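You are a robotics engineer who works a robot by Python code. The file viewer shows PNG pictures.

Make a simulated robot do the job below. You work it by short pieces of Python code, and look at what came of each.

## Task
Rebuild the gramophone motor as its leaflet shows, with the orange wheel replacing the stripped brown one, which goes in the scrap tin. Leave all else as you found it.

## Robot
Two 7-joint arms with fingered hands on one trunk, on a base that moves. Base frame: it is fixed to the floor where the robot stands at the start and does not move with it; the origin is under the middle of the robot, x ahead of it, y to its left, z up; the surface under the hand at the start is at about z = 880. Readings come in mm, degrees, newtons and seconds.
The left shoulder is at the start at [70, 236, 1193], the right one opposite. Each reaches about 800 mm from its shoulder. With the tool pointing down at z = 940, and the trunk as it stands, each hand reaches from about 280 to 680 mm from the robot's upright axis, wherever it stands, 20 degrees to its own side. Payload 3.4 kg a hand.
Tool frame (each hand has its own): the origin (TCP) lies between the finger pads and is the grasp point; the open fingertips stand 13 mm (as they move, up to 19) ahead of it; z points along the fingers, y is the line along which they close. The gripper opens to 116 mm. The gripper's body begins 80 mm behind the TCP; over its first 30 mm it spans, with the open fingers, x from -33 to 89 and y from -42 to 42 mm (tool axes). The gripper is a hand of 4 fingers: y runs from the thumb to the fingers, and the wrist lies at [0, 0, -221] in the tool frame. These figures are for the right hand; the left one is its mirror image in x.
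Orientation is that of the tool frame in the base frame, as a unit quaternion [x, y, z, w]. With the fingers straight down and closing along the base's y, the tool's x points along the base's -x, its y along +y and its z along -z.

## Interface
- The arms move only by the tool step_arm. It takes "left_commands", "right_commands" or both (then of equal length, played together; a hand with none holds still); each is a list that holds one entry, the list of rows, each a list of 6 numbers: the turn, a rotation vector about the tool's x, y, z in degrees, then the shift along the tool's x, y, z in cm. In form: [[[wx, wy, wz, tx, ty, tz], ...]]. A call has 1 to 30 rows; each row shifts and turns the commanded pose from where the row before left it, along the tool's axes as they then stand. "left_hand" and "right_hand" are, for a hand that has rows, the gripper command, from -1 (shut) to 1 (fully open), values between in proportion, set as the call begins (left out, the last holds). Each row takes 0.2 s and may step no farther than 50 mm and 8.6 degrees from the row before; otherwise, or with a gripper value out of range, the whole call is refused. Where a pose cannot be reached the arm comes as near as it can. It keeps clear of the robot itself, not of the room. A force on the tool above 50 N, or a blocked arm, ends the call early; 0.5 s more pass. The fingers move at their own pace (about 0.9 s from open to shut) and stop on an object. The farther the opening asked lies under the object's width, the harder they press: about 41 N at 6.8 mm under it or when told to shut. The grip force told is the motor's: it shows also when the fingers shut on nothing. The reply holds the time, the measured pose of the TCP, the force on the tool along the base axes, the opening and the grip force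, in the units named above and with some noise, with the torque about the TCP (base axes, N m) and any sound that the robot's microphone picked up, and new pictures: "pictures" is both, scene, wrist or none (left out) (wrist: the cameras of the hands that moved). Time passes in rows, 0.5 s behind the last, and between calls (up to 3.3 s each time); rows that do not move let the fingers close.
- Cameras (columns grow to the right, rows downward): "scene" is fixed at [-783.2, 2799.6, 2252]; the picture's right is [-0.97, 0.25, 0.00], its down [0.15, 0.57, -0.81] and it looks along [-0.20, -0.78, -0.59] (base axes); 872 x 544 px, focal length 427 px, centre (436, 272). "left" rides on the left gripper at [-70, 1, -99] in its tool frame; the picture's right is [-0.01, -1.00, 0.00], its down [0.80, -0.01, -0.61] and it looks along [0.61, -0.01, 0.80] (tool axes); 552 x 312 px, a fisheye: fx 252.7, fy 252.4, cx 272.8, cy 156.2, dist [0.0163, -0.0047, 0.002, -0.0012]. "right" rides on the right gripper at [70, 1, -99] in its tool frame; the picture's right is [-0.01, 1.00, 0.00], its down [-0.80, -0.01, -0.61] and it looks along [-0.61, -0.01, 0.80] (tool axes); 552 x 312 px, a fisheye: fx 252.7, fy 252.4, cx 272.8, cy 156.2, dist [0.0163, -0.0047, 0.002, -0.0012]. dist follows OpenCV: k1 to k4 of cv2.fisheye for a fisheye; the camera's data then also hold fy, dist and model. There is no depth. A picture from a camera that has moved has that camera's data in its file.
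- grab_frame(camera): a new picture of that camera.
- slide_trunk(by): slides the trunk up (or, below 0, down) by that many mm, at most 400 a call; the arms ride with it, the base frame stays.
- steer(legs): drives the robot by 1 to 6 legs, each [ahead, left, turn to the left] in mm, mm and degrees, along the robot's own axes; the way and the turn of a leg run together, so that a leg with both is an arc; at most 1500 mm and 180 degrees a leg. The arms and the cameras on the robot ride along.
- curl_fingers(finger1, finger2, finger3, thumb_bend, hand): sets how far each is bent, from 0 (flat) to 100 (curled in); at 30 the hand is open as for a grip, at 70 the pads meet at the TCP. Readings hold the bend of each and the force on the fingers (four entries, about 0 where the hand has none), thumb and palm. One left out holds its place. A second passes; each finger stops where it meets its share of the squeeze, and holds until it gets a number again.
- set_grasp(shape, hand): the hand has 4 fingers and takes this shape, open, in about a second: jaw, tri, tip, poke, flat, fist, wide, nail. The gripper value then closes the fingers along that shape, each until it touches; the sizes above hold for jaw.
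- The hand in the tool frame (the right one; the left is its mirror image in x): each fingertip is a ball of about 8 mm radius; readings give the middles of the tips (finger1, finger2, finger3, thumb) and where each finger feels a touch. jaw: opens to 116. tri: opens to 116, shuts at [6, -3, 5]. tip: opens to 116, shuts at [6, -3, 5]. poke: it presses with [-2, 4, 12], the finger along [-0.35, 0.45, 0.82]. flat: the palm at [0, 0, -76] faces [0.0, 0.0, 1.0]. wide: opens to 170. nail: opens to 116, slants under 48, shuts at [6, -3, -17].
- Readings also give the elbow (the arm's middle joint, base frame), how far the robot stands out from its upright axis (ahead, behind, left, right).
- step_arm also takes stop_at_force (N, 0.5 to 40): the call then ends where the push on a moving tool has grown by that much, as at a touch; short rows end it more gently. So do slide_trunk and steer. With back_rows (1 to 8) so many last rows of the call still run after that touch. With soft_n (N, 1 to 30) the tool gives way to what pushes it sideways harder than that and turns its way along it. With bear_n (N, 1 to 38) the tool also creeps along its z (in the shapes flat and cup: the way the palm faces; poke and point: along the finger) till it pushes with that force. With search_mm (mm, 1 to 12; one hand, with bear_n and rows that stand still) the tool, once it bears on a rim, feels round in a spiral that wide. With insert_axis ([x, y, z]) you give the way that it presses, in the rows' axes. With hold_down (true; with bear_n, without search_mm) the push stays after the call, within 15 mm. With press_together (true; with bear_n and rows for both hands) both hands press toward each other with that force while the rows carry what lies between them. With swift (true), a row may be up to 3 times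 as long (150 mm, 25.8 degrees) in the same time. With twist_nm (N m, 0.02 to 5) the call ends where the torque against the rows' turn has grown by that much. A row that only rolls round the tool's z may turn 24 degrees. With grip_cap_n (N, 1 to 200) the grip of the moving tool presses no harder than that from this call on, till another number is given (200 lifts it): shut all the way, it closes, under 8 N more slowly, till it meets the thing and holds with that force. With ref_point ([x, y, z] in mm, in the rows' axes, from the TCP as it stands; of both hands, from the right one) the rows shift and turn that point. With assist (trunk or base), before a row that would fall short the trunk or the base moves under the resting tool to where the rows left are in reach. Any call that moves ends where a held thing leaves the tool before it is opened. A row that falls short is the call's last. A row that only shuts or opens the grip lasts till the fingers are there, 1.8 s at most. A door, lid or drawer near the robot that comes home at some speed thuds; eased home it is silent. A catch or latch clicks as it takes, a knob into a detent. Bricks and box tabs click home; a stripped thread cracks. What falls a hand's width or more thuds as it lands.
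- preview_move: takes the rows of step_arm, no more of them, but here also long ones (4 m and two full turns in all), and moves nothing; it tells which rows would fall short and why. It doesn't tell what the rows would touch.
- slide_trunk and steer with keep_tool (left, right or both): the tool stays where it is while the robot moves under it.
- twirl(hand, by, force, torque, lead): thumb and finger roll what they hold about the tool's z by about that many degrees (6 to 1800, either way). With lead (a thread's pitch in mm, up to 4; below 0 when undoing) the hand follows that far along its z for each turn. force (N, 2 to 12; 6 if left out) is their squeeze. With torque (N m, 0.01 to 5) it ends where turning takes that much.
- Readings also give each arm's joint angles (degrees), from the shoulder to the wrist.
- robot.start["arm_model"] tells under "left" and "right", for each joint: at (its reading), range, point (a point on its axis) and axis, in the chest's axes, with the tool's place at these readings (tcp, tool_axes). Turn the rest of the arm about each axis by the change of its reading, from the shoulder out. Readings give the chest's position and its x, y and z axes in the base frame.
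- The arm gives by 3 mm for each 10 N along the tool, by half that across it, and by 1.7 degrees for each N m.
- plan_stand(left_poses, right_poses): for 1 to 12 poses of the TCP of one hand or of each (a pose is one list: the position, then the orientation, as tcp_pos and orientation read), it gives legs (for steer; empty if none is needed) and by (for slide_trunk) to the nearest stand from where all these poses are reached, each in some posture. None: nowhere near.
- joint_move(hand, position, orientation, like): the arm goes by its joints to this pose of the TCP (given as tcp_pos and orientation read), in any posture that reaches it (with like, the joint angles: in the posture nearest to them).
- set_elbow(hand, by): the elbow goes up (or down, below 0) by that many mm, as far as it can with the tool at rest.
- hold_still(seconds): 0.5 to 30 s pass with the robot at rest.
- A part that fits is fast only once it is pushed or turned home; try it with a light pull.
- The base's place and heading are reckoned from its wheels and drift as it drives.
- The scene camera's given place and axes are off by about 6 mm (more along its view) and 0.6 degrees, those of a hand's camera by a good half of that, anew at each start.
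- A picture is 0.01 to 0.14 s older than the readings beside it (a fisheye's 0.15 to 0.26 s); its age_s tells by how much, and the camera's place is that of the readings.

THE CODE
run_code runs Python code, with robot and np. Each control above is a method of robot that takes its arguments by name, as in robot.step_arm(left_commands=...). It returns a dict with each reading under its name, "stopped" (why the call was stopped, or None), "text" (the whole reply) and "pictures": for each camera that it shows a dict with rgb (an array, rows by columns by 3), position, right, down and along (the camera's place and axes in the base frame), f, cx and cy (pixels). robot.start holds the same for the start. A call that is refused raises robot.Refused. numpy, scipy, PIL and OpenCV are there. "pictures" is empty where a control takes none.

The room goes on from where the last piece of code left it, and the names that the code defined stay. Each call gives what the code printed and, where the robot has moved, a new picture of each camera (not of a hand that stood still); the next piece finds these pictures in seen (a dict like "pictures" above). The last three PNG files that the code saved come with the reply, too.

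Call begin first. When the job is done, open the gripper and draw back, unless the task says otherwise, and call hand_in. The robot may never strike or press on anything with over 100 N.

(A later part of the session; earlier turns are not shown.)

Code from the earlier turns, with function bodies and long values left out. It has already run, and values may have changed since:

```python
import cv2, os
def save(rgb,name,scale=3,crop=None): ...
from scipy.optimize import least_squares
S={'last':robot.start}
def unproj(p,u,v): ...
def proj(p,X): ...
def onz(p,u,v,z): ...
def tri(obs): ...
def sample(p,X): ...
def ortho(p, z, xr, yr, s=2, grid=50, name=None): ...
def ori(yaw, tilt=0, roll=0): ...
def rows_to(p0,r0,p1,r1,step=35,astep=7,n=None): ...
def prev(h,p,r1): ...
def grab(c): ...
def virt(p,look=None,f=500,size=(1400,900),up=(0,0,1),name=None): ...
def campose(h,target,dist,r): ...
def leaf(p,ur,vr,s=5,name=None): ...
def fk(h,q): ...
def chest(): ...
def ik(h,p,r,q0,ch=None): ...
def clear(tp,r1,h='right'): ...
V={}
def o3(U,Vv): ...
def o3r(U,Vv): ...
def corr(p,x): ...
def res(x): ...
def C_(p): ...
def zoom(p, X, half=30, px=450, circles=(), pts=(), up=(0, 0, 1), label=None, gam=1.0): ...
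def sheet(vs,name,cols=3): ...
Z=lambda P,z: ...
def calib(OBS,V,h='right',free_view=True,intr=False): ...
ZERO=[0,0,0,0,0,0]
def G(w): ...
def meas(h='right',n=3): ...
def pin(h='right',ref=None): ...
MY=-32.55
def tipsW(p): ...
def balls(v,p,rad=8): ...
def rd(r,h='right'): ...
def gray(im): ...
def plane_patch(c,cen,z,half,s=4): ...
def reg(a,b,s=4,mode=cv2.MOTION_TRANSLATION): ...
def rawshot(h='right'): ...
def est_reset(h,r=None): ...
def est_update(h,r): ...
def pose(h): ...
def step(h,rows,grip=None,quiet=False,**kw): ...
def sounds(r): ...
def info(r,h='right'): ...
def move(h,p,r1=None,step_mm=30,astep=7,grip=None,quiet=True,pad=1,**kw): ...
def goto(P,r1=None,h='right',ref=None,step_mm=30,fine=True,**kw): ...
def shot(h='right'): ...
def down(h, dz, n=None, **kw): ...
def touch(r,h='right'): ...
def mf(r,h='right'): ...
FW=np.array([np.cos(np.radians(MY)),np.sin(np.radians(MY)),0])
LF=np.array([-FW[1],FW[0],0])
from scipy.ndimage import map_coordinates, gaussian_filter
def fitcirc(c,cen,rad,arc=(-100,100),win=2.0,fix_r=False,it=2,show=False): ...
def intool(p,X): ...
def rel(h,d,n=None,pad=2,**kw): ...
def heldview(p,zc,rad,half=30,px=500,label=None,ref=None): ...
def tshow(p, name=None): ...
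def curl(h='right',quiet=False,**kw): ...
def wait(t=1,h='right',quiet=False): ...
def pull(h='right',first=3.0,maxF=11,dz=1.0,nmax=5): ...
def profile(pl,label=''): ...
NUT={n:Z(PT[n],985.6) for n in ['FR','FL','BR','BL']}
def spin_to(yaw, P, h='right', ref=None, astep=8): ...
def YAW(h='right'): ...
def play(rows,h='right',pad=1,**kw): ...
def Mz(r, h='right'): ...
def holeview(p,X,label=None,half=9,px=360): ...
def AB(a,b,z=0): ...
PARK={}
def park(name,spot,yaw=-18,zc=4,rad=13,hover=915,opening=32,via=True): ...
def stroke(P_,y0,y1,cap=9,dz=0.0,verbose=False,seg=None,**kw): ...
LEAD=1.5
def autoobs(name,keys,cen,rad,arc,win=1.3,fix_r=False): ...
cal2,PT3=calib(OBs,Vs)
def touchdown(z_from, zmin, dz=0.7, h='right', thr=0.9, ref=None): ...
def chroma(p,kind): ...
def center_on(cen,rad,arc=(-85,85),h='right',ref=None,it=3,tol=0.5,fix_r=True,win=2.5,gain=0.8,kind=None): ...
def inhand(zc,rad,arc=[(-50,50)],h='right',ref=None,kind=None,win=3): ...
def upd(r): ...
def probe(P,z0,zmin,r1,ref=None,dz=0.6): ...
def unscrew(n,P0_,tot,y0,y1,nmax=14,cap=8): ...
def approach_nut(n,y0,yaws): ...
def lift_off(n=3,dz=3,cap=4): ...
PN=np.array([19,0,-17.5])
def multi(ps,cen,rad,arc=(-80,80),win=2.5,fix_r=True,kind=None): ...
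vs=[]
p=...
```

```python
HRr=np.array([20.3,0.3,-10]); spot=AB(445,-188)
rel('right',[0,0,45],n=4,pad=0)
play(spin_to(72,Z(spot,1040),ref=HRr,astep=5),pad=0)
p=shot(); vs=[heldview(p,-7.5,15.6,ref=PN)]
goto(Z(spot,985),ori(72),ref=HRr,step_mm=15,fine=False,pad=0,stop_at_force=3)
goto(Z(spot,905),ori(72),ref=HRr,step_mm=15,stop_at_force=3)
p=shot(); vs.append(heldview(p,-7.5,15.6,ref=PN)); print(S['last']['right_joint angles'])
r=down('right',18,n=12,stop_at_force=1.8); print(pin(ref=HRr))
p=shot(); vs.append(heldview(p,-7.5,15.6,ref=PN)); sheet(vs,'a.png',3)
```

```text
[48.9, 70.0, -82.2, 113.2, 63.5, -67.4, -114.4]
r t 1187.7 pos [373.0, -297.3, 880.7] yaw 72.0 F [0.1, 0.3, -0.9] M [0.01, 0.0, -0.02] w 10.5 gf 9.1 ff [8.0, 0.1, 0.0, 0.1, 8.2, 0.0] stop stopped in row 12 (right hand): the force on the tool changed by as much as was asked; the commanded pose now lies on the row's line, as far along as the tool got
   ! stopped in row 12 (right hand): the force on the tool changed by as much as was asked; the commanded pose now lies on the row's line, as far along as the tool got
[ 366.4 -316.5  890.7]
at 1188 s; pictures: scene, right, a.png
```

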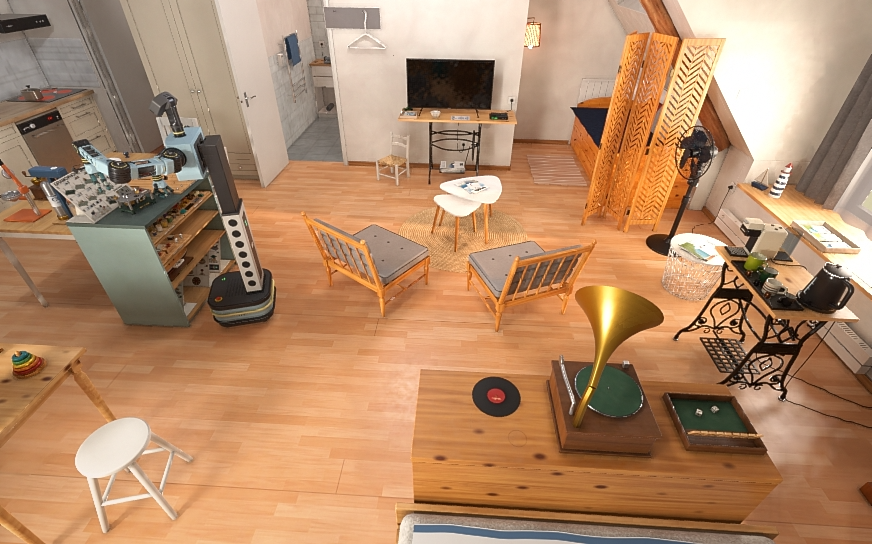

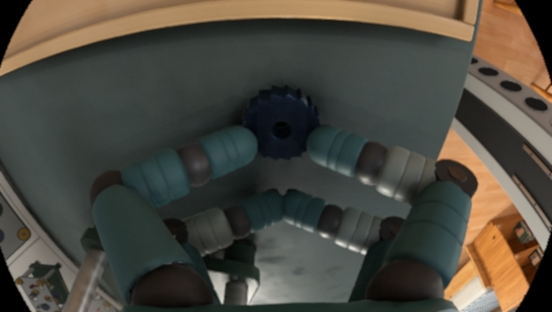

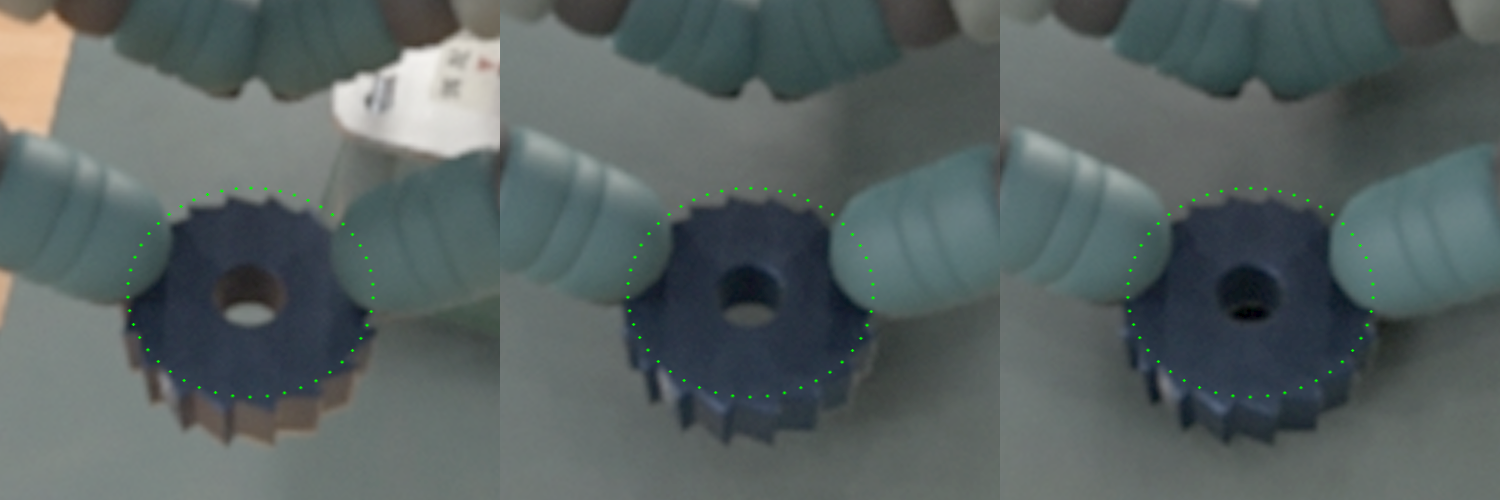

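```python
step('right',[ZERO]*3,grip=G(41),quiet=True)
rel('right',[0,0,14],n=3)
p=shot(); X,rr,e=fitcirc(chroma(C_(p),'blue'),Z(spot,890),15.4,(-88,88),fix_r=True,win=3); print(X,e); PARK['ratchet']=X
vs=[zoom(C_(p),X,35,500,[(X,15.4)],gam=0.7)]
goto(Z(spot,1120),ori(72),ref=HRr,step_mm=25,fine=False)
upd(robot.set_grasp(shape='tip',hand='right')); step('right',[ZERO]*3,grip=G(31),quiet=True)
r=upd(robot.slide_trunk(by=-70)); info(r); print(r['chest position'],r['left_tcp_pos']); est_reset('right'); est_reset('left')
play(spin_to(20,[500,-200,1040]),pad=1)
ps=[]
for y in (110,10,-90):
    play(spin_to(y,Z(NUT['BL'],1018)),pad=1); ps.append(shot()); print(y,S['last']['right_joint angles'])
X=multi(ps,Z(NUT['BL'],984.3),13,kind='gold')
vs+=[zoom(C_(p),X,35,500,[(X,13)],gam=0.7) for p in ps[::2]]; sheet(vs,'a.png',3)
```

```text
[ 365.9 -318.3  890. ] 0.18
r t 1198.0 pos [372.2, -297.1, 1040.8] yaw 72.2 F [-0.7, -0.3, -1.2] M [0.0, 0.01, -0.03] w 31.0 gf 0.1 ff [0.0, 0.1, 0.0, 0.0, 0.0, 0.1] stop None
[2.6, -0.5, 1244.6] [458.6, 228.1, 1152.2]
110 [81.5, 18.5, -74.1, 60.7, 76.4, -97.5, -159.6]
10 [81.1, 14.2, -70.3, 49.6, 71.8, -97.5, -67.6]
-90 [74.5, 20.6, -61.2, 61.7, 65.5, -102.5, 34.7]
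multi [ 593.7 -142.1  985.6] [([593.1, -142.6], 13.0, 0.06), ([594.0, -141.6], 13.0, 0.11), ([594.1, -142.0], 13.0, 0.08)]
at 1212 s; pictures: scene, right, left, a.png
```

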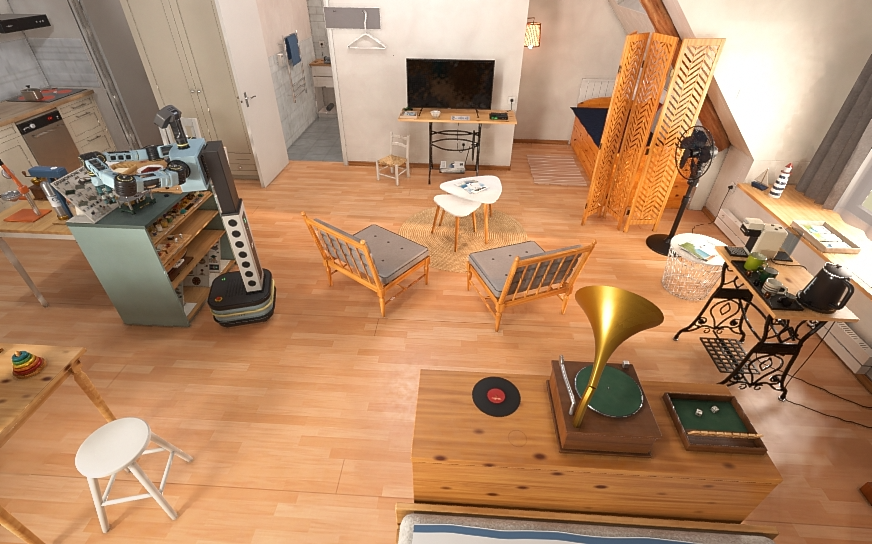

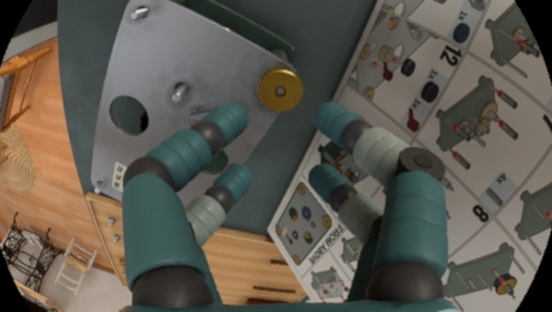

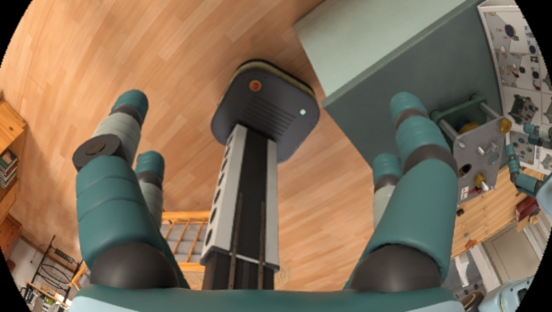

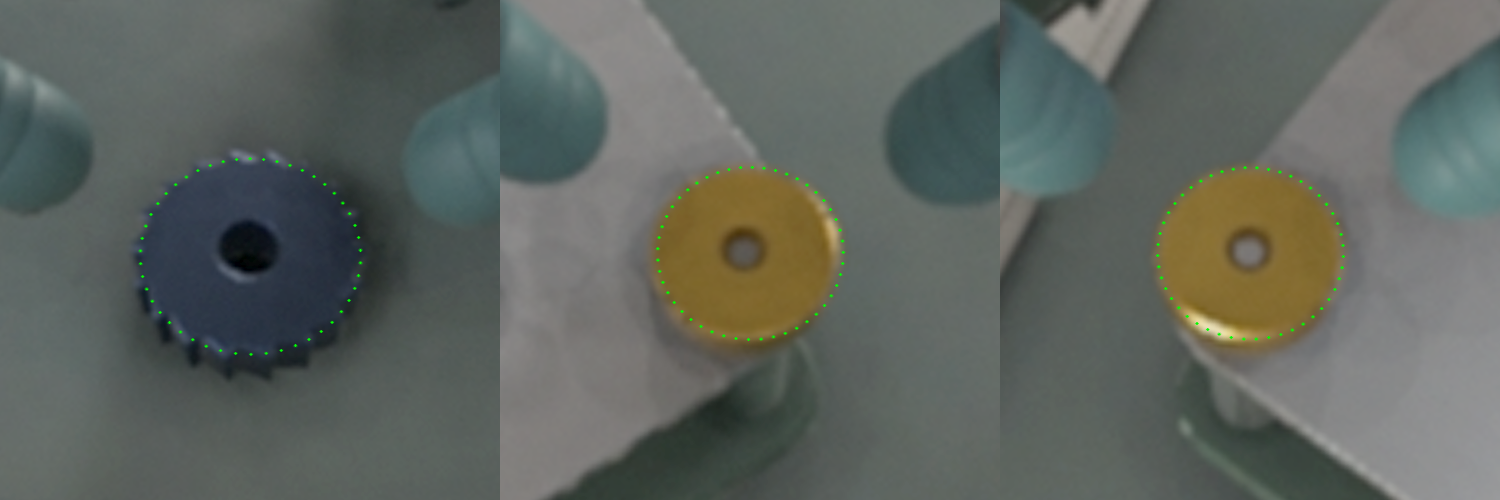

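```python
def unscrew(n,P0_,tot,y0,y1,nmax=14,cap=8):
    for k in range(nmax):
        rise=min(5.0,LEAD*tot/360); P_=P0_+[0,0,max(0,rise-2.0)]; dz=min(5.5,LEAD*(tot+y1-y0)/360)-rise
        r=stroke(P_,y0,y1,cap=cap,dz=dz); tot+=y1-y0; F0=mf(r)
        print(n,'turned',tot,'F',F0,'max %.1f'%r['Fmax'],'ff',r['right_finger forces'][0],r['right_finger forces'][4],r['right_touch'][0],r['right_touch'][3])
        if tot>=1500:
            r=rel('right',[0,0,2.6],n=1,pad=2); F1=mf(r); print('   pull',F1)
            if F1[2]>-2.0:
                r=rel('right',[0,0,1.5],n=1,pad=2); F1=mf(r); print('   more',F1)
                if F1[2]>-2.0: return tot,True
        step('right',[ZERO]*2,grip=G(31),quiet=True)
        goto(P_+[0,0,dz],ori(y1),fine=False)
    return tot,False
NUT['BL']=np.array([593.7,-142.0,985.3])
goto(Z(NUT['BL'],996),ori(-88),step_mm=8)
r=down('right',14.2,n=7,stop_at_force=2,quiet=True); assert not r['stopped']
p,X=center_on(Z(NUT['BL'],984.8),13,arc=(-65,65),kind='gold',it=1)
tot,free=unscrew('BL',Z(NUT['BL'],981.8),0,-88,108,nmax=10)
print(tot,free)
if free:
    step('right',[ZERO],grip_cap_n=4,quiet=True); sheet([inhand(4.3,13,kind='gold')[1]],'a.png',1)
```

```text
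seen at [ 594.4 -142.5  984.8] r 13.0 fit 0.06 off [0.92, -1.06, 0.0] pinch z 981.7
BL turned 196 F [ 3.2 -0.4  0.4] max 4.0 ff 5.7 8.9 [18.2, 12.3, 4.3] [19.6, -12.3, 3.6]
BL turned 392 F [ 4.1 -2.1  0.4] max 4.6 ff 5.1 9.3 [18.8, 13.0, 3.7] [17.3, -12.0, 3.7]
BL turned 588 F [ 5.3 -2.8  0.5] max 6.0 ff 5.8 8.9 [18.5, 13.0, 3.9] [19.6, -12.1, 4.6]
BL turned 784 F [ 6.8 -4.   0.1] max 7.9 ff 5.6 11.8 [17.6, 13.0, 3.8] [17.5, -12.8, 3.2]
BL turned 980 F [ 3.9 -2.9  0.6] max 5.0 ff 6.4 9.2 [19.6, 12.7, 3.7] [19.4, -11.6, 5.1]
BL turned 1176 F [ 4.6 -2.6 -0.1] max 5.3 ff 5.0 9.0 [19.1, 12.6, 4.1] [18.0, -10.9, 4.3]
BL turned 1372 F [ 3.2 -2.  -0.5] max 5.1 ff 6.7 8.3 [17.9, 13.3, 4.8] [19.0, -12.6, 5.1]
BL turned 1568 F [ 3.8 -3.1 -0.6] max 5.3 ff 6.4 9.5 [18.3, 12.7, 5.0] [18.2, -13.4, 5.7]
   pull [ 3.7 -2.5 -1.3]
   more [ 2.2 -1.  -1.1]
1568 True
  in hand [19.5  0.2  0.7] 0.09 touch [[18.8, 12.8, 4.9], [17.7, -11.7, 5.1]] F [2.14, -0.29, -0.86] ff [3.6, 0.0, 0.0, 0.1, 6.0, 0.0]
at 1367 s; pictures: scene, right, a.png
```

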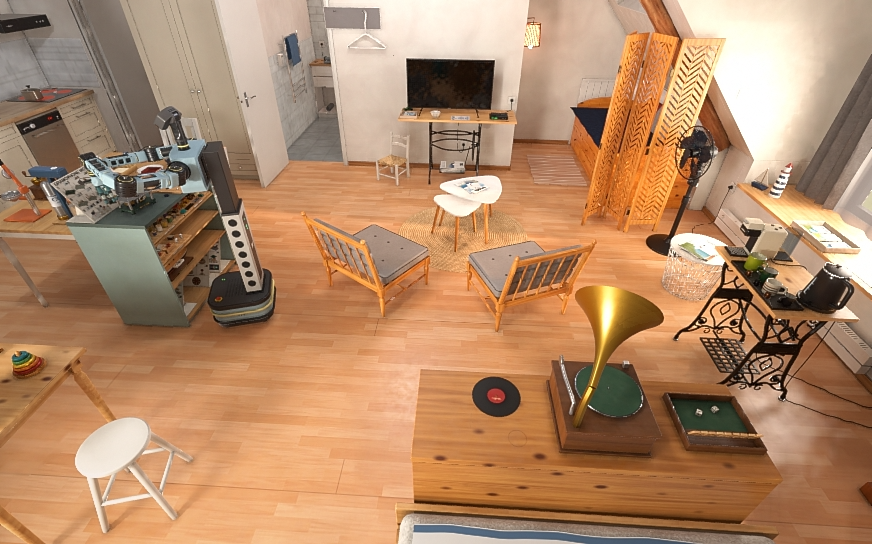

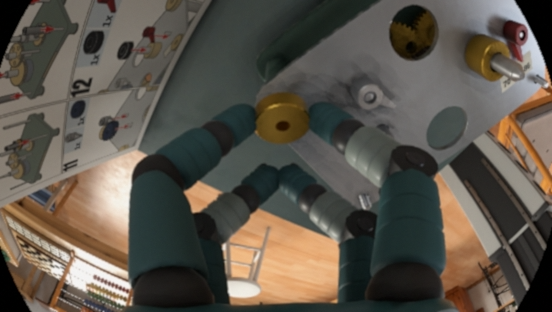

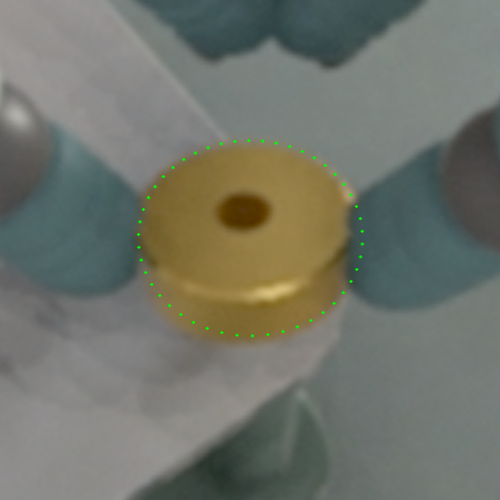

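```python
r=rel('right',[1.0,-1.3,-2.5],n=3); print(mf(r))
p,v,x=inhand(4.3,13,kind='gold'); vs=[v]
step('right',[ZERO]*3,grip=G(31),quiet=True)
rel('right',[0,0,20],n=3); est_reset('right')
play(spin_to(10,Z(NUT['BL'],1008)),pad=1)
for k in range(2): rel('right',[0,0,3],n=1,pad=1); rel('right',[0,0,-3],n=1,pad=1)
goto(Z(NUT['BL'],985.2),ori(10),step_mm=6)
p,X=center_on(Z(NUT['BL'],990),13,arc=(-65,65),kind='gold')
vs.append(heldview(p,4.8,13)); sheet(vs,'a.png',2)
```

```text
[1.2 0.1 0.3]
  in hand [19.4  0.7  0.7] 0.1 touch [[19.7, 12.8, 4.2], [19.4, -12.1, 4.4]] F [1.18, 1.07, -0.45] ff [3.3, 0.1, 0.0, 0.1, 4.6, 0.0]
  seen at [ 593.1 -141.8  990. ] r 13.0 fit 0.08 off [-0.68, 0.65, 0.0] pinch z 985.0
  seen at [ 592.9 -141.7  990. ] r 13.0 fit 0.09 off [-0.7, 0.56, 0.0] pinch z 985.0
  seen at [ 592.2 -141.6  990. ] r 13.0 fit 0.05 off [-0.43, -0.52, 0.0] pinch z 985.3
at 1382 s; pictures: scene, right, a.png
```

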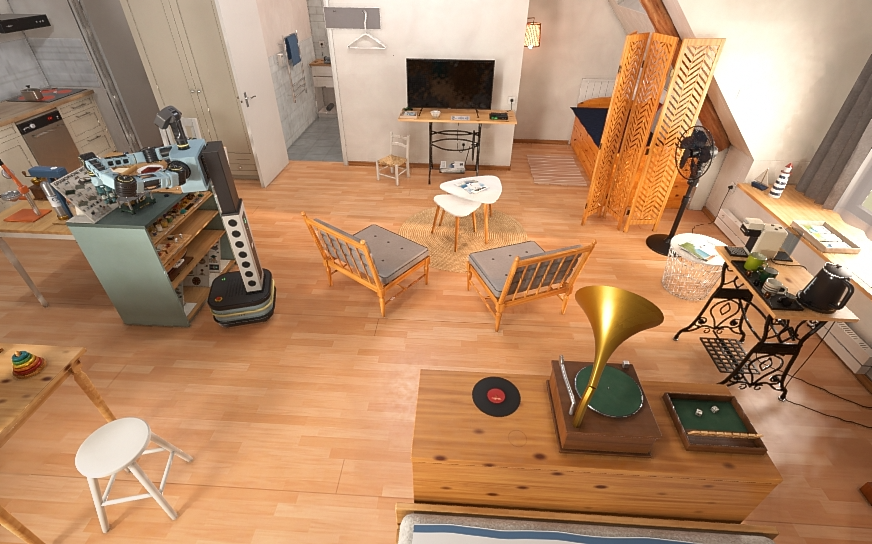

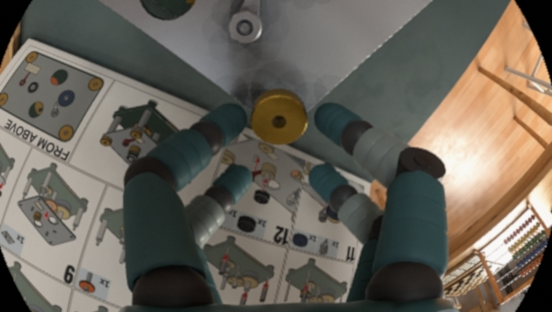

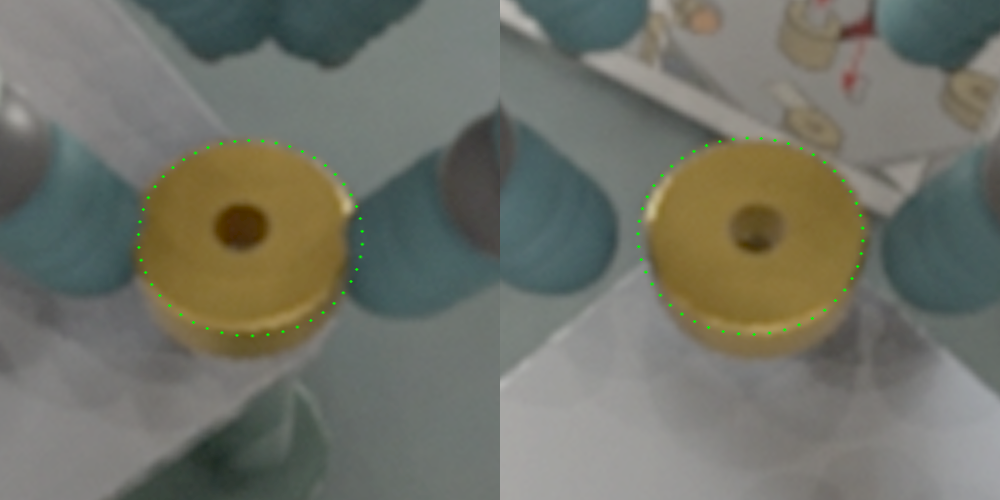

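```python
r=step('right',[ZERO]*5,grip=-1,grip_cap_n=4,quiet=True)
lift_off(n=4,dz=2.5)
p,v,x=inhand(4.8,13,kind='gold'); assert abs(x[0]-19)<2.2
rel('right',[0,0,40],n=3,pad=0)
play(spin_to(-10,[470,-260,1035]),pad=0)
vs=[v]+park('n4',AB(415,-390),zc=4); sheet(vs,'a.png',3); print(S['last']['right_joint angles'])
```

```text
[ 0.1 -0.1 -0.4]
[-0.1 -0.4 -0.5]
[-0.1 -0.3 -0.4]
[ 0.4 -0.1 -0.3]
  in hand [19.1 -0.3  0.2] 0.09 touch [[18.1, 11.6, 4.9], [19.4, -13.4, 4.0]] F [-0.11, 0.2, -0.75] ff [3.7, 0.1, 0.0, 0.0, 3.8, 0.1]
  in hand [18.2 -0.3  1. ] 0.07 touch [[17.2, 12.8, 3.8], [18.0, -12.5, 3.4]] F [-0.09, -0.32, -0.2] ff [4.3, 0.1, 0.0, 0.0, 4.3, 0.1]
r t 1400.7 pos [293.1, -505.6, 902.8] yaw -18.2 F [0.5, 0.5, 1.1] M [0.01, 0.03, 0.01] w 14.8 gf 3.7 ff [4.6, 0.1, 0.0, 0.0, 4.3, 0.0] stop stopped in row 13 (right hand): the force on the tool changed by as much as was asked; the commanded pose now lies on the row's line, as far along as the tool got
   ! stopped in row 13 (right hand): the force on the tool changed by as much as was asked; the commanded pose now lies on the row's line, as far along as the tool got
touch at [ 275.1 -499.6  897.8]
n4 parked [ 276.4 -499.7  901.8] 12.61 0.07
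[48.7, 116.0, -67.9, 117.5, 98.5, -67.9, -68.6]
at 1405 s; pictures: scene, right, a.png
```

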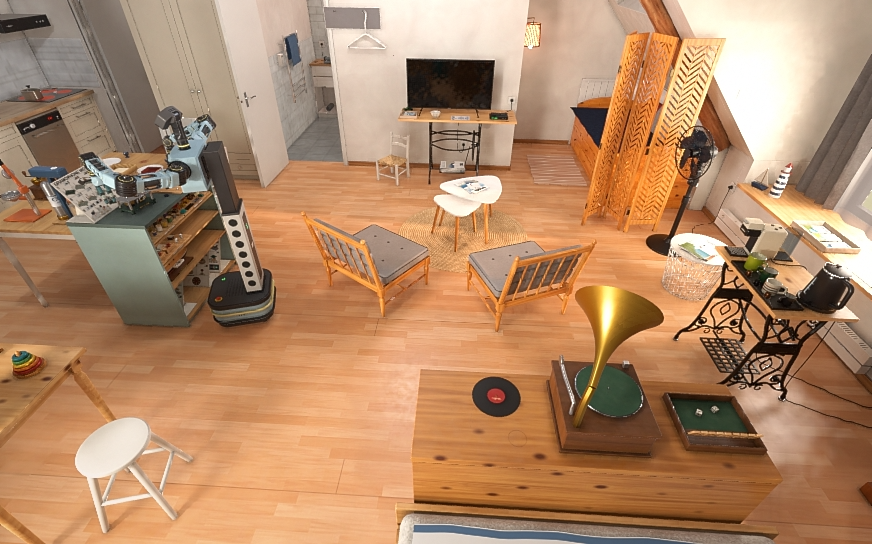

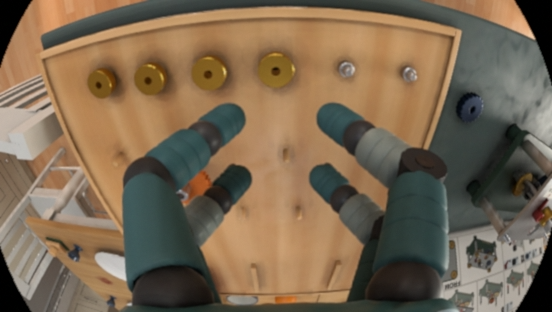

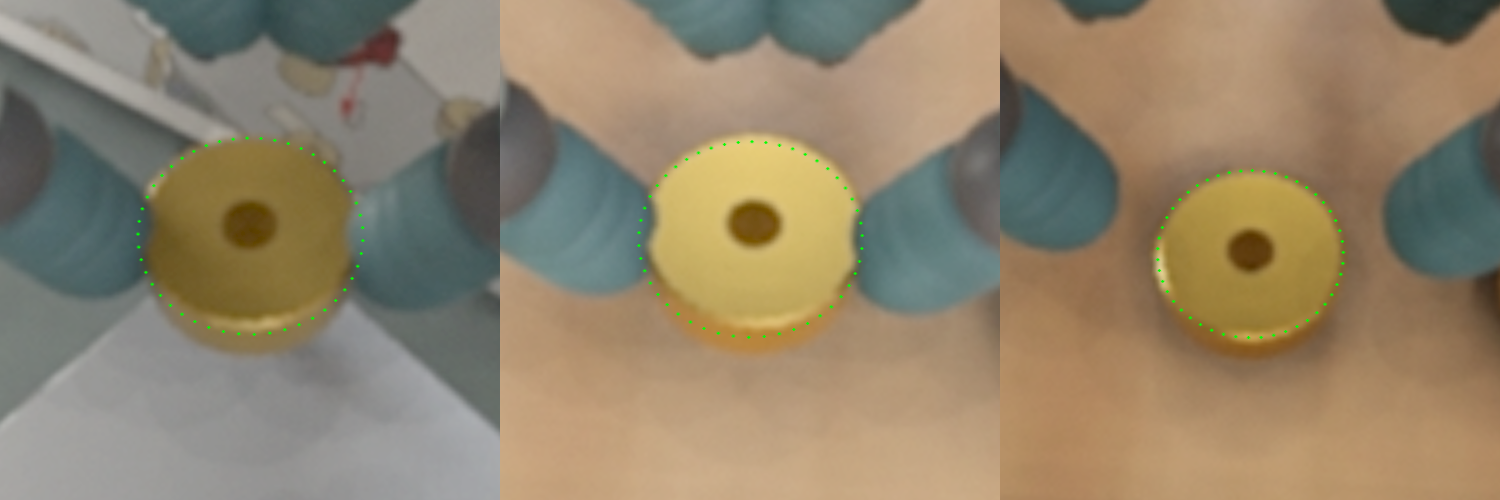

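```python
goto([420,-300,1080],ori(-18),fine=False)
upd(robot.set_grasp(shape='wide',hand='right'))
ims=[]
for w in (135,118):
    r=step('right',[ZERO]*3,grip=w/85.-1,grip_cap_n=20,quiet=True); print(w,r['right_grip_width'],r['right_fingertips'],r['right_bend'])
    p=shot(); ims.append(tshow(p))
sheet(ims,'a.png',2)
pl=shot('left')
ortho(pl,100,(-300,600),(-450,450),1.1,grid=100,name='b.png')
ortho(C_(p),971.5,(400,620),(-305,-65),4.5,grid=20,name='c.png')
print(robot.plan_stand(left_poses=[[508,-185,960]+ori(57.45).as_quat().tolist(),[508,-185,1030]+ori(57.45).as_quat().tolist()])['text'])
```

```text
135 135.2 [[19.7, 74.9, -0.9], [-18.9, 75.7, -1.1], [-18.9, -75.0, -0.7], [18.1, -75.0, -1.3]] [21.0, 20.0, 20.0, 31.0]
118 118.2 [[18.4, 65.9, 4.6], [-19.1, 66.8, 3.6], [-19.0, -66.0, 4.9], [18.7, -67.1, 4.1]] [30.0, 30.0, 30.0, 31.0]
legs: [[0.0, -150.0, 0.0], [0.0, 0.0, -15.0]]
by: 0.0
at 1413 s; pictures: scene, right, a.png, b.png, c.png
```

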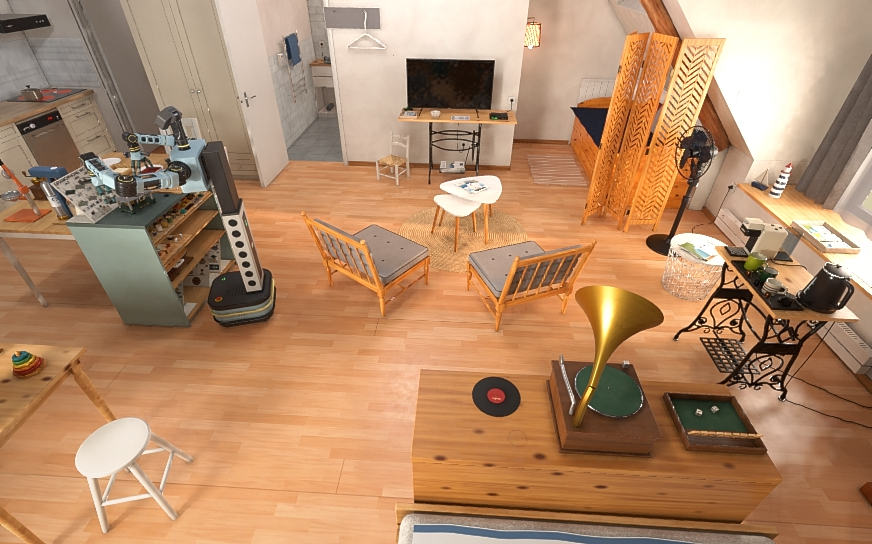

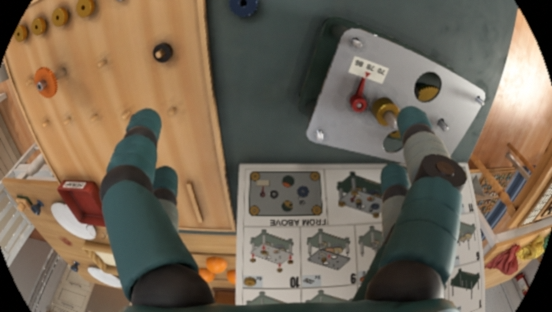

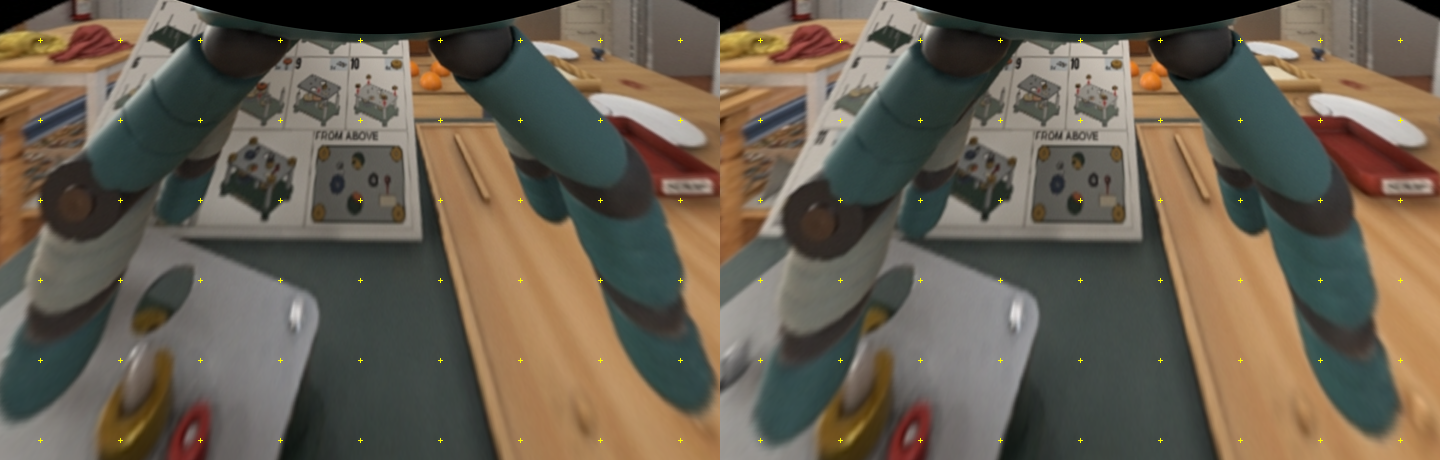

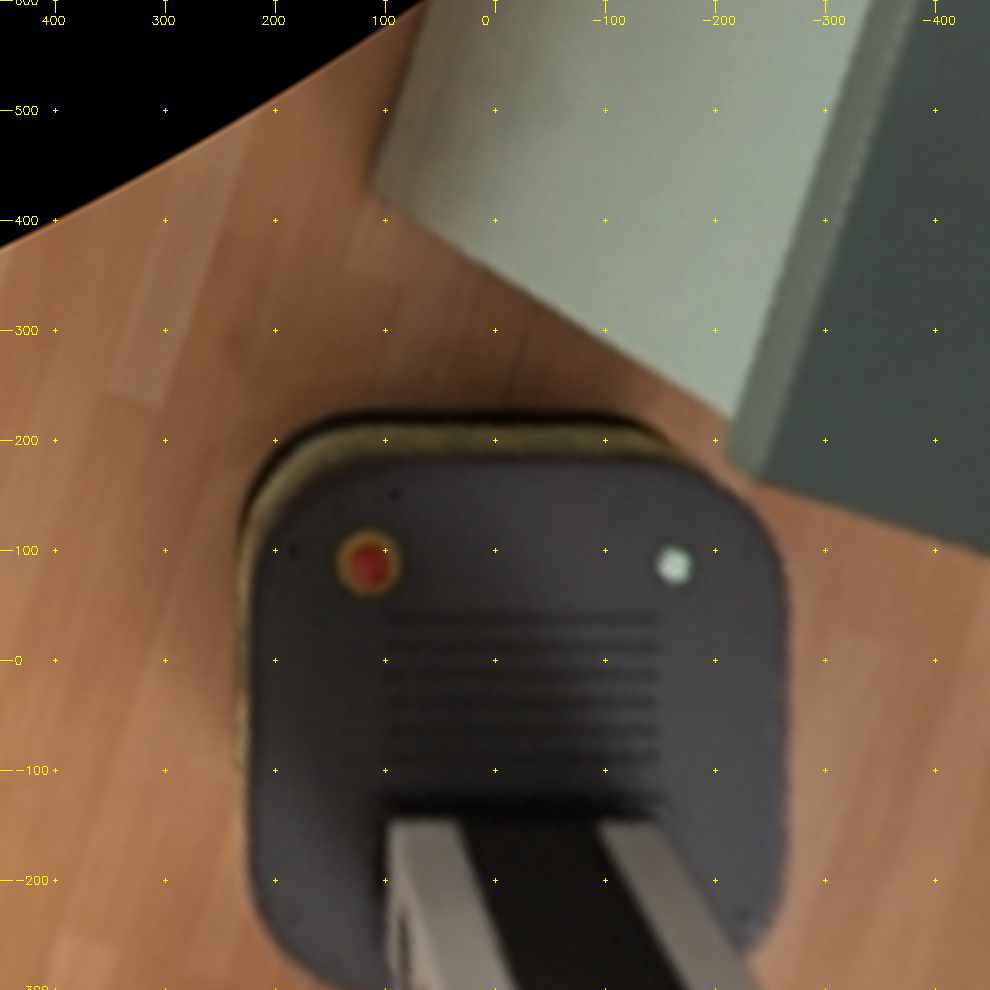

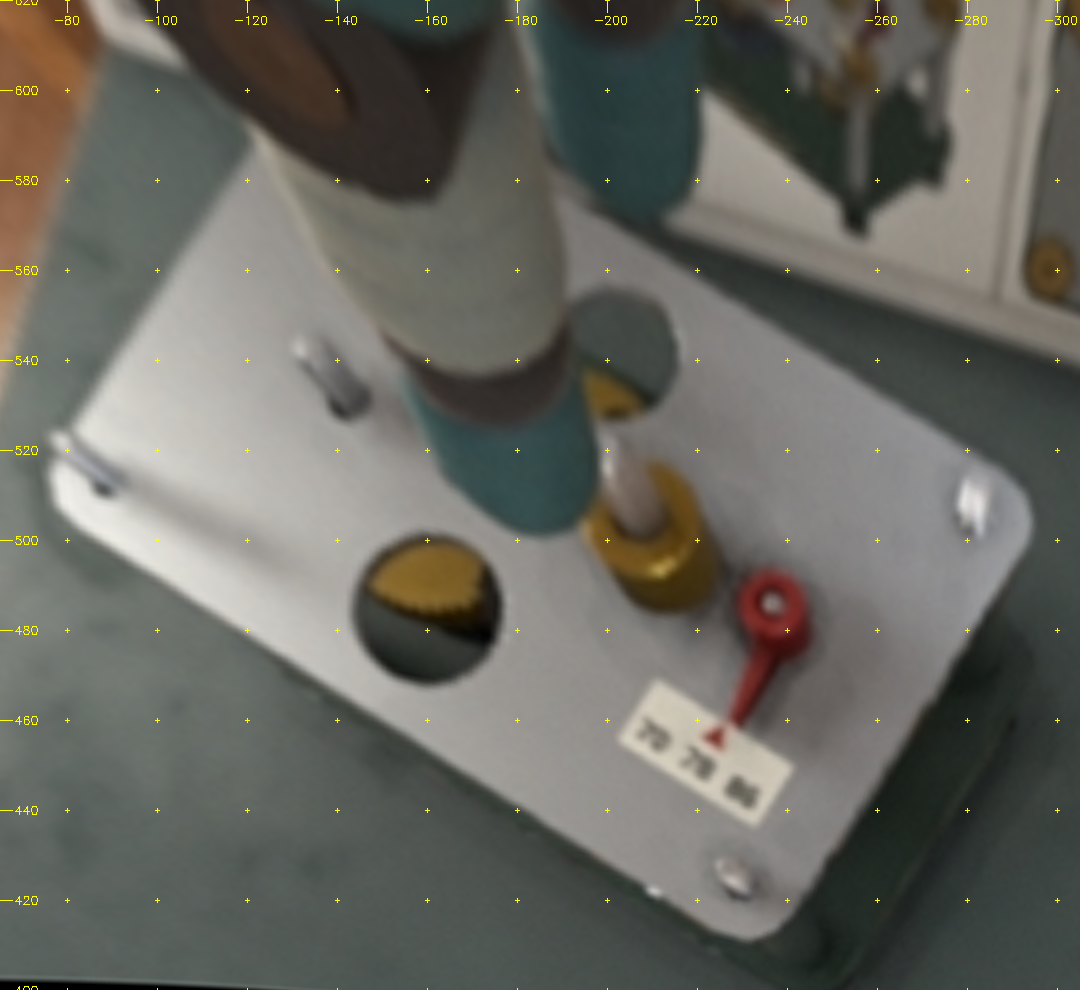

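```python
def fitline(c,P0_,u,n,span,win=3.0):
    # edge near P0_, running along u, searched along n; returns offset at P0_ and angle (deg)
    img=c['rgb'].astype(np.float32); ts=np.concatenate([np.arange(a,b+.1,2.) for a,b in span]); rs=np.arange(-win,win+.01,0.05)
    X=P0_+ts[:,None,None]*u+rs[None,:,None]*n; uv=proj(c,X)
    prof=np.stack([map_coordinates(img[...,ch],[uv[...,1],uv[...,0]],order=3) for ch in range(3)],-1)
    prof=gaussian_filter(prof,(0.7,5,0),mode='nearest'); g=np.linalg.norm(np.gradient(prof,axis=1),axis=-1); o=rs[g.argmax(1)]
    s=least_squares(lambda x:x[0]+x[1]*ts-o,[np.median(o),0],loss='cauchy',f_scale=0.15)
    return round(float(s.x[0]),2),round(float(np.degrees(s.x[1])),2),round(float(np.median(np.abs(s.fun))),2)
PC=np.array([508.6,-185.6,972.3]); YPL=MY-90; O0=np.zeros(3)
step('right',[ZERO]*3,grip=136/85.-1,quiet=True)
play(spin_to(YPL,Z(PC,1045),ref=O0),pad=1)
p=shot(); V['pl0']=p; c=C_(p); print(S['last']['right_joint angles'])
print('front',fitline(c,PC-FW*59,LF,-FW,[(-20,60)]),'back',fitline(c,PC+FW*59,LF,FW,[(-20,60)]),'right',fitline(c,PC-LF*94,FW,-LF,[(-40,40)]))
def mortho(c,z,cen,fw,lf,hs=(75,110),s=6):
    a=np.arange(hs[0],-hs[0],-1/s); b=np.arange(hs[1],-hs[1],-1/s)
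    X=Z(cen,z)+a[:,None,None]*fw+b[None,:,None]*lf; im=np.ascontiguousarray(sample(c,X))
    for i in range(-int(hs[0]/10)*10,hs[0]+1,10):
        for j in range(-int(hs[1]/10)*10,hs[1]+1,10): cv2.drawMarker(im,(int((hs[1]-j)*s),int((hs[0]-i)*s)),(255,255,0) if (i%50 or j%50) else (255,0,0),cv2.MARKER_CROSS,4 if (i%50 or j%50) else 10,1)
    return im
sheet([mortho(c,972.3,PC,FW,LF)],'a.png',1)
```

```text
[76.7, 40.2, -67.8, 93.3, 80.3, -104.0, 82.5]
front (0.51, 0.08, 0.04) back (2.08, -0.03, 0.04) right (2.15, 0.03, 0.08)
at 1418 s; pictures: scene, right, a.png
```

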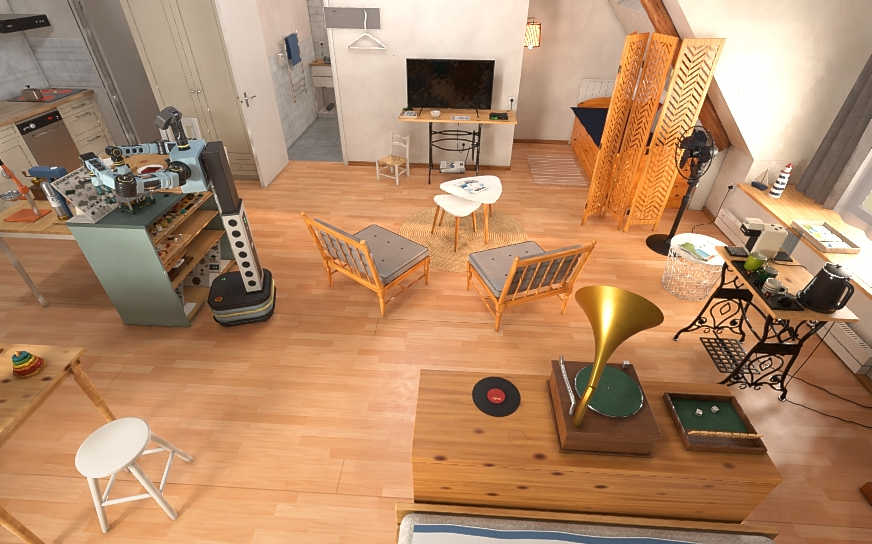

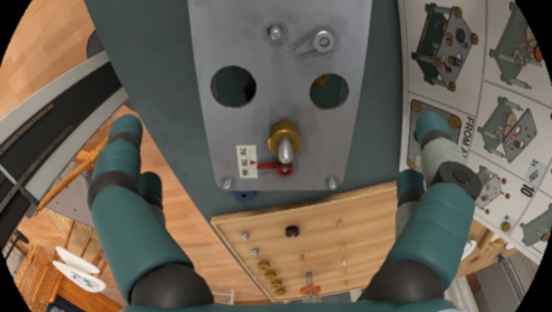

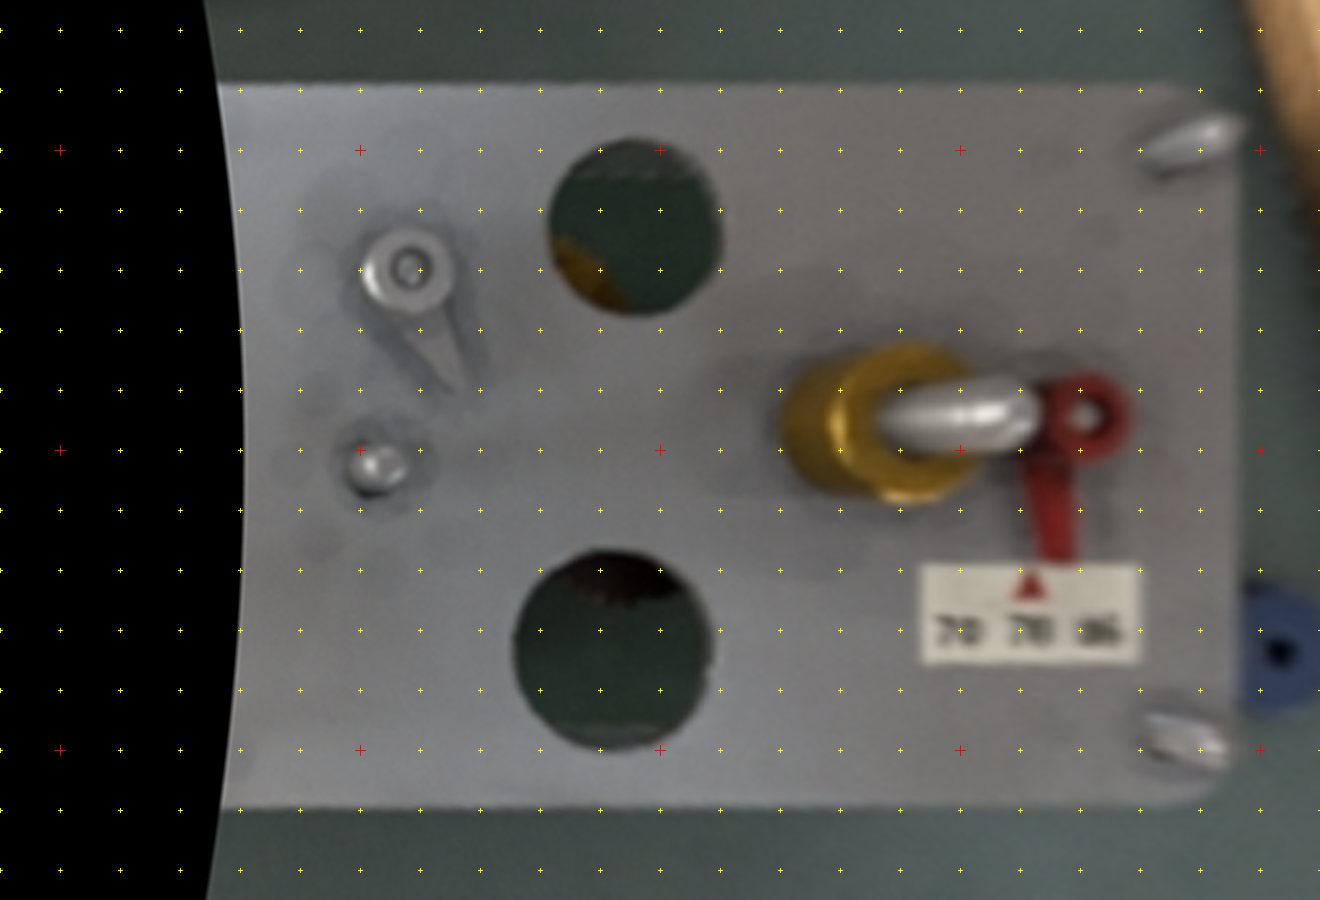

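```python
PG=PC+FW*0.5-LF*2
goto(Z(PG,990),ori(YPL),ref=O0,step_mm=15)
r=down('right',23.5,n=8,stop_at_force=2.5,quiet=True); assert not r['stopped']
p=shot(); c=C_(p)
f_=fitline(c,PC-FW*60,LF,-FW,[(35,65)]); b_=fitline(c,PC+FW*60,LF,FW,[(35,65)]); print(f_,b_,'tcp off',(p['tcp']-PC)@FW,p['tcp'])
r=step('right',[ZERO]*3,grip=126/85.-1,grip_cap_n=8,quiet=True)
r=step('right',[ZERO]*6,grip=-1,grip_cap_n=8); print(r.get('right_touch'),r['right_fingertips'])
r=step('right',[ZERO]*3,grip_cap_n=22); print(r.get('right_touch'),r['right_fingertips'])
PL0=pose('right'); V['plgrip']=shot()
for k in range(4):
    r=rel('right',[0,0,1.3],n=1); print(mf(r),r['right_moment'],r['right_finger forces'],r.get('right_touch'))
    if mf(r)[2]<-13: break
```

```text
(0.13, 0.03, 0.04) (0.89, 0.22, 0.02) tcp off -0.02787113541878174 [ 507.2 -187.7  966. ]
r t 1426.1 pos [507.3, -186.3, 967.9] yaw -122.6 F [0.5, -0.25, 1.86] M [0.01, 0.03, 0.01] w 113.6 gf 7.8 ff [6.7, 6.6, 7.1, 0.1, 5.6, 0.0] stop None
[[18.6, 60.0, -4.9], [-18.9, 59.9, -4.8], [-18.4, -60.3, -5.0], [17.4, -60.4, -4.6]] [[18.7, 68.6, 3.6], [-19.0, 69.1, 2.7], [-18.9, -68.3, 3.4], [18.0, -67.8, 3.1]]
r t 1426.8 pos [506.5, -187.2, 968.0] yaw -122.6 F [0.41, -0.57, 3.72] M [-0.01, 0.05, -0.01] w 111.5 gf 22.2 ff [20.2, 20.1, 20.2, 0.0, 20.2, 0.0] stop None
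[[18.7, 60.0, -4.0], [-19.2, 60.6, -3.6], [-18.7, -60.0, -3.8], [18.1, -59.5, -4.5]] [[18.4, 67.1, 2.9], [-19.2, 67.5, 3.9], [-18.6, -67.7, 3.6], [18.2, -66.1, 2.7]]
[-0.1 -0.9  2.7] [0.01, 0.06, -0.01] [21.1, 21.0, 20.6, 0.0, 21.4, 0.0] [[19.1, 59.9, -3.3], [-18.9, 59.6, -4.2], [-19.2, -59.9, -4.0], [18.4, -60.5, -3.4]]
[0.4 0.5 0.1] [-0.05, -0.03, 0.0] [20.5, 20.6, 20.3, 0.1, 21.0, 0.0] [[18.6, 59.9, -3.6], [-19.4, 59.7, -3.2], [-18.5, -59.9, -3.5], [17.9, -60.1, -2.6]]
[ 0.1 -0.6 -1.2] [0.01, 0.03, 0.01] [19.4, 19.7, 19.4, 0.1, 19.5, 0.1] [[19.4, 60.1, -1.7], [-18.7, 60.2, -2.4], [-18.7, -59.9, -1.9], [17.5, -60.5, -1.6]]
[ 0.   0.4 -0.9] [0.02, -0.04, -0.04] [18.5, 18.9, 18.7, 0.0, 18.7, 0.0] [[18.3, 59.6, -0.8], [-18.7, 59.7, -1.2], [-18.6, -60.7, -0.4], [18.3, -59.6, -0.9]]
at 1430 s; pictures: scene, right
```

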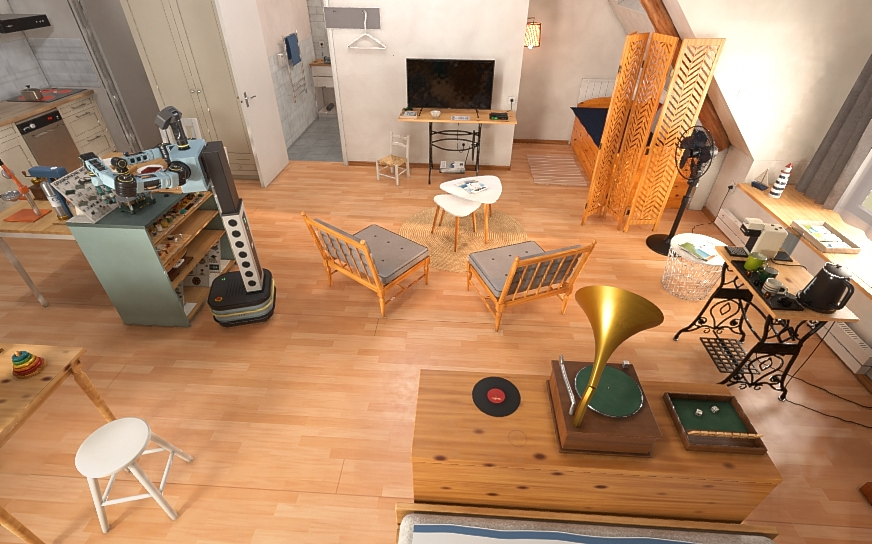

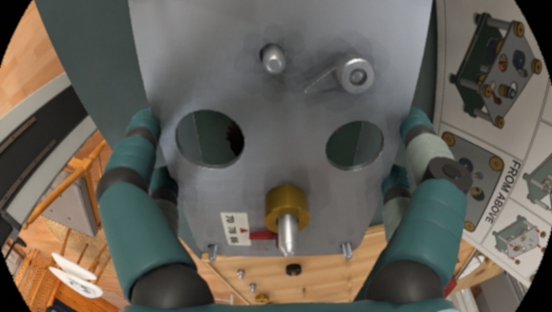

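```python
def tz(r): return [t[2] if t else None for t in r.get('right_touch',[])]
for k in range(3):
    r=wait(1,quiet=True); print(r['clock'],mf(r),r['right_finger forces'],tz(r),r['right_fingertips'][0],r['right_tcp_pos'])
p=shot(); c=C_(p); print(fitcirc(c,Z(PT3['winF'],972.3),16.9,(0,356),win=2,fix_r=False),fitcirc(C_(V['plgrip']),Z(PT3['winF'],972.3),16.9,(0,356),win=2))
sheet([zoom(C_(q),[531,-142.5,978],25,500,gam=0.7) for q in (V['plgrip'],p)],'a.png',2)
```

```text
1431.2 [ 0.  -0.1 -0.4] [18.5, 18.9, 18.7, 0.1, 18.7, 0.1] [-0.3, -1.2, -0.3, -0.5] [19.6, 66.3, 3.7] [507.0, -186.9, 971.7]
1432.2 [-0.3 -0.5 -0.5] [18.5, 19.0, 18.8, 0.0, 18.7, 0.1] [-0.7, -1.2, -1.1, -1.4] [19.6, 66.3, 3.7] [507.0, -186.9, 971.7]
1433.2 [-0.2 -0.7 -0.2] [18.5, 18.9, 18.7, 0.0, 18.8, 0.0] [-1.8, -0.5, -1.3, -1.4] [19.6, 66.3, 3.7] [507.0, -186.9, 971.7]
(array([ 483.5, -160.8,  972.3]), 17.06, 0.08) (array([ 483.6, -160.6,  972.3]), 17.04, 0.06)
at 1434 s; pictures: scene, a.png
```

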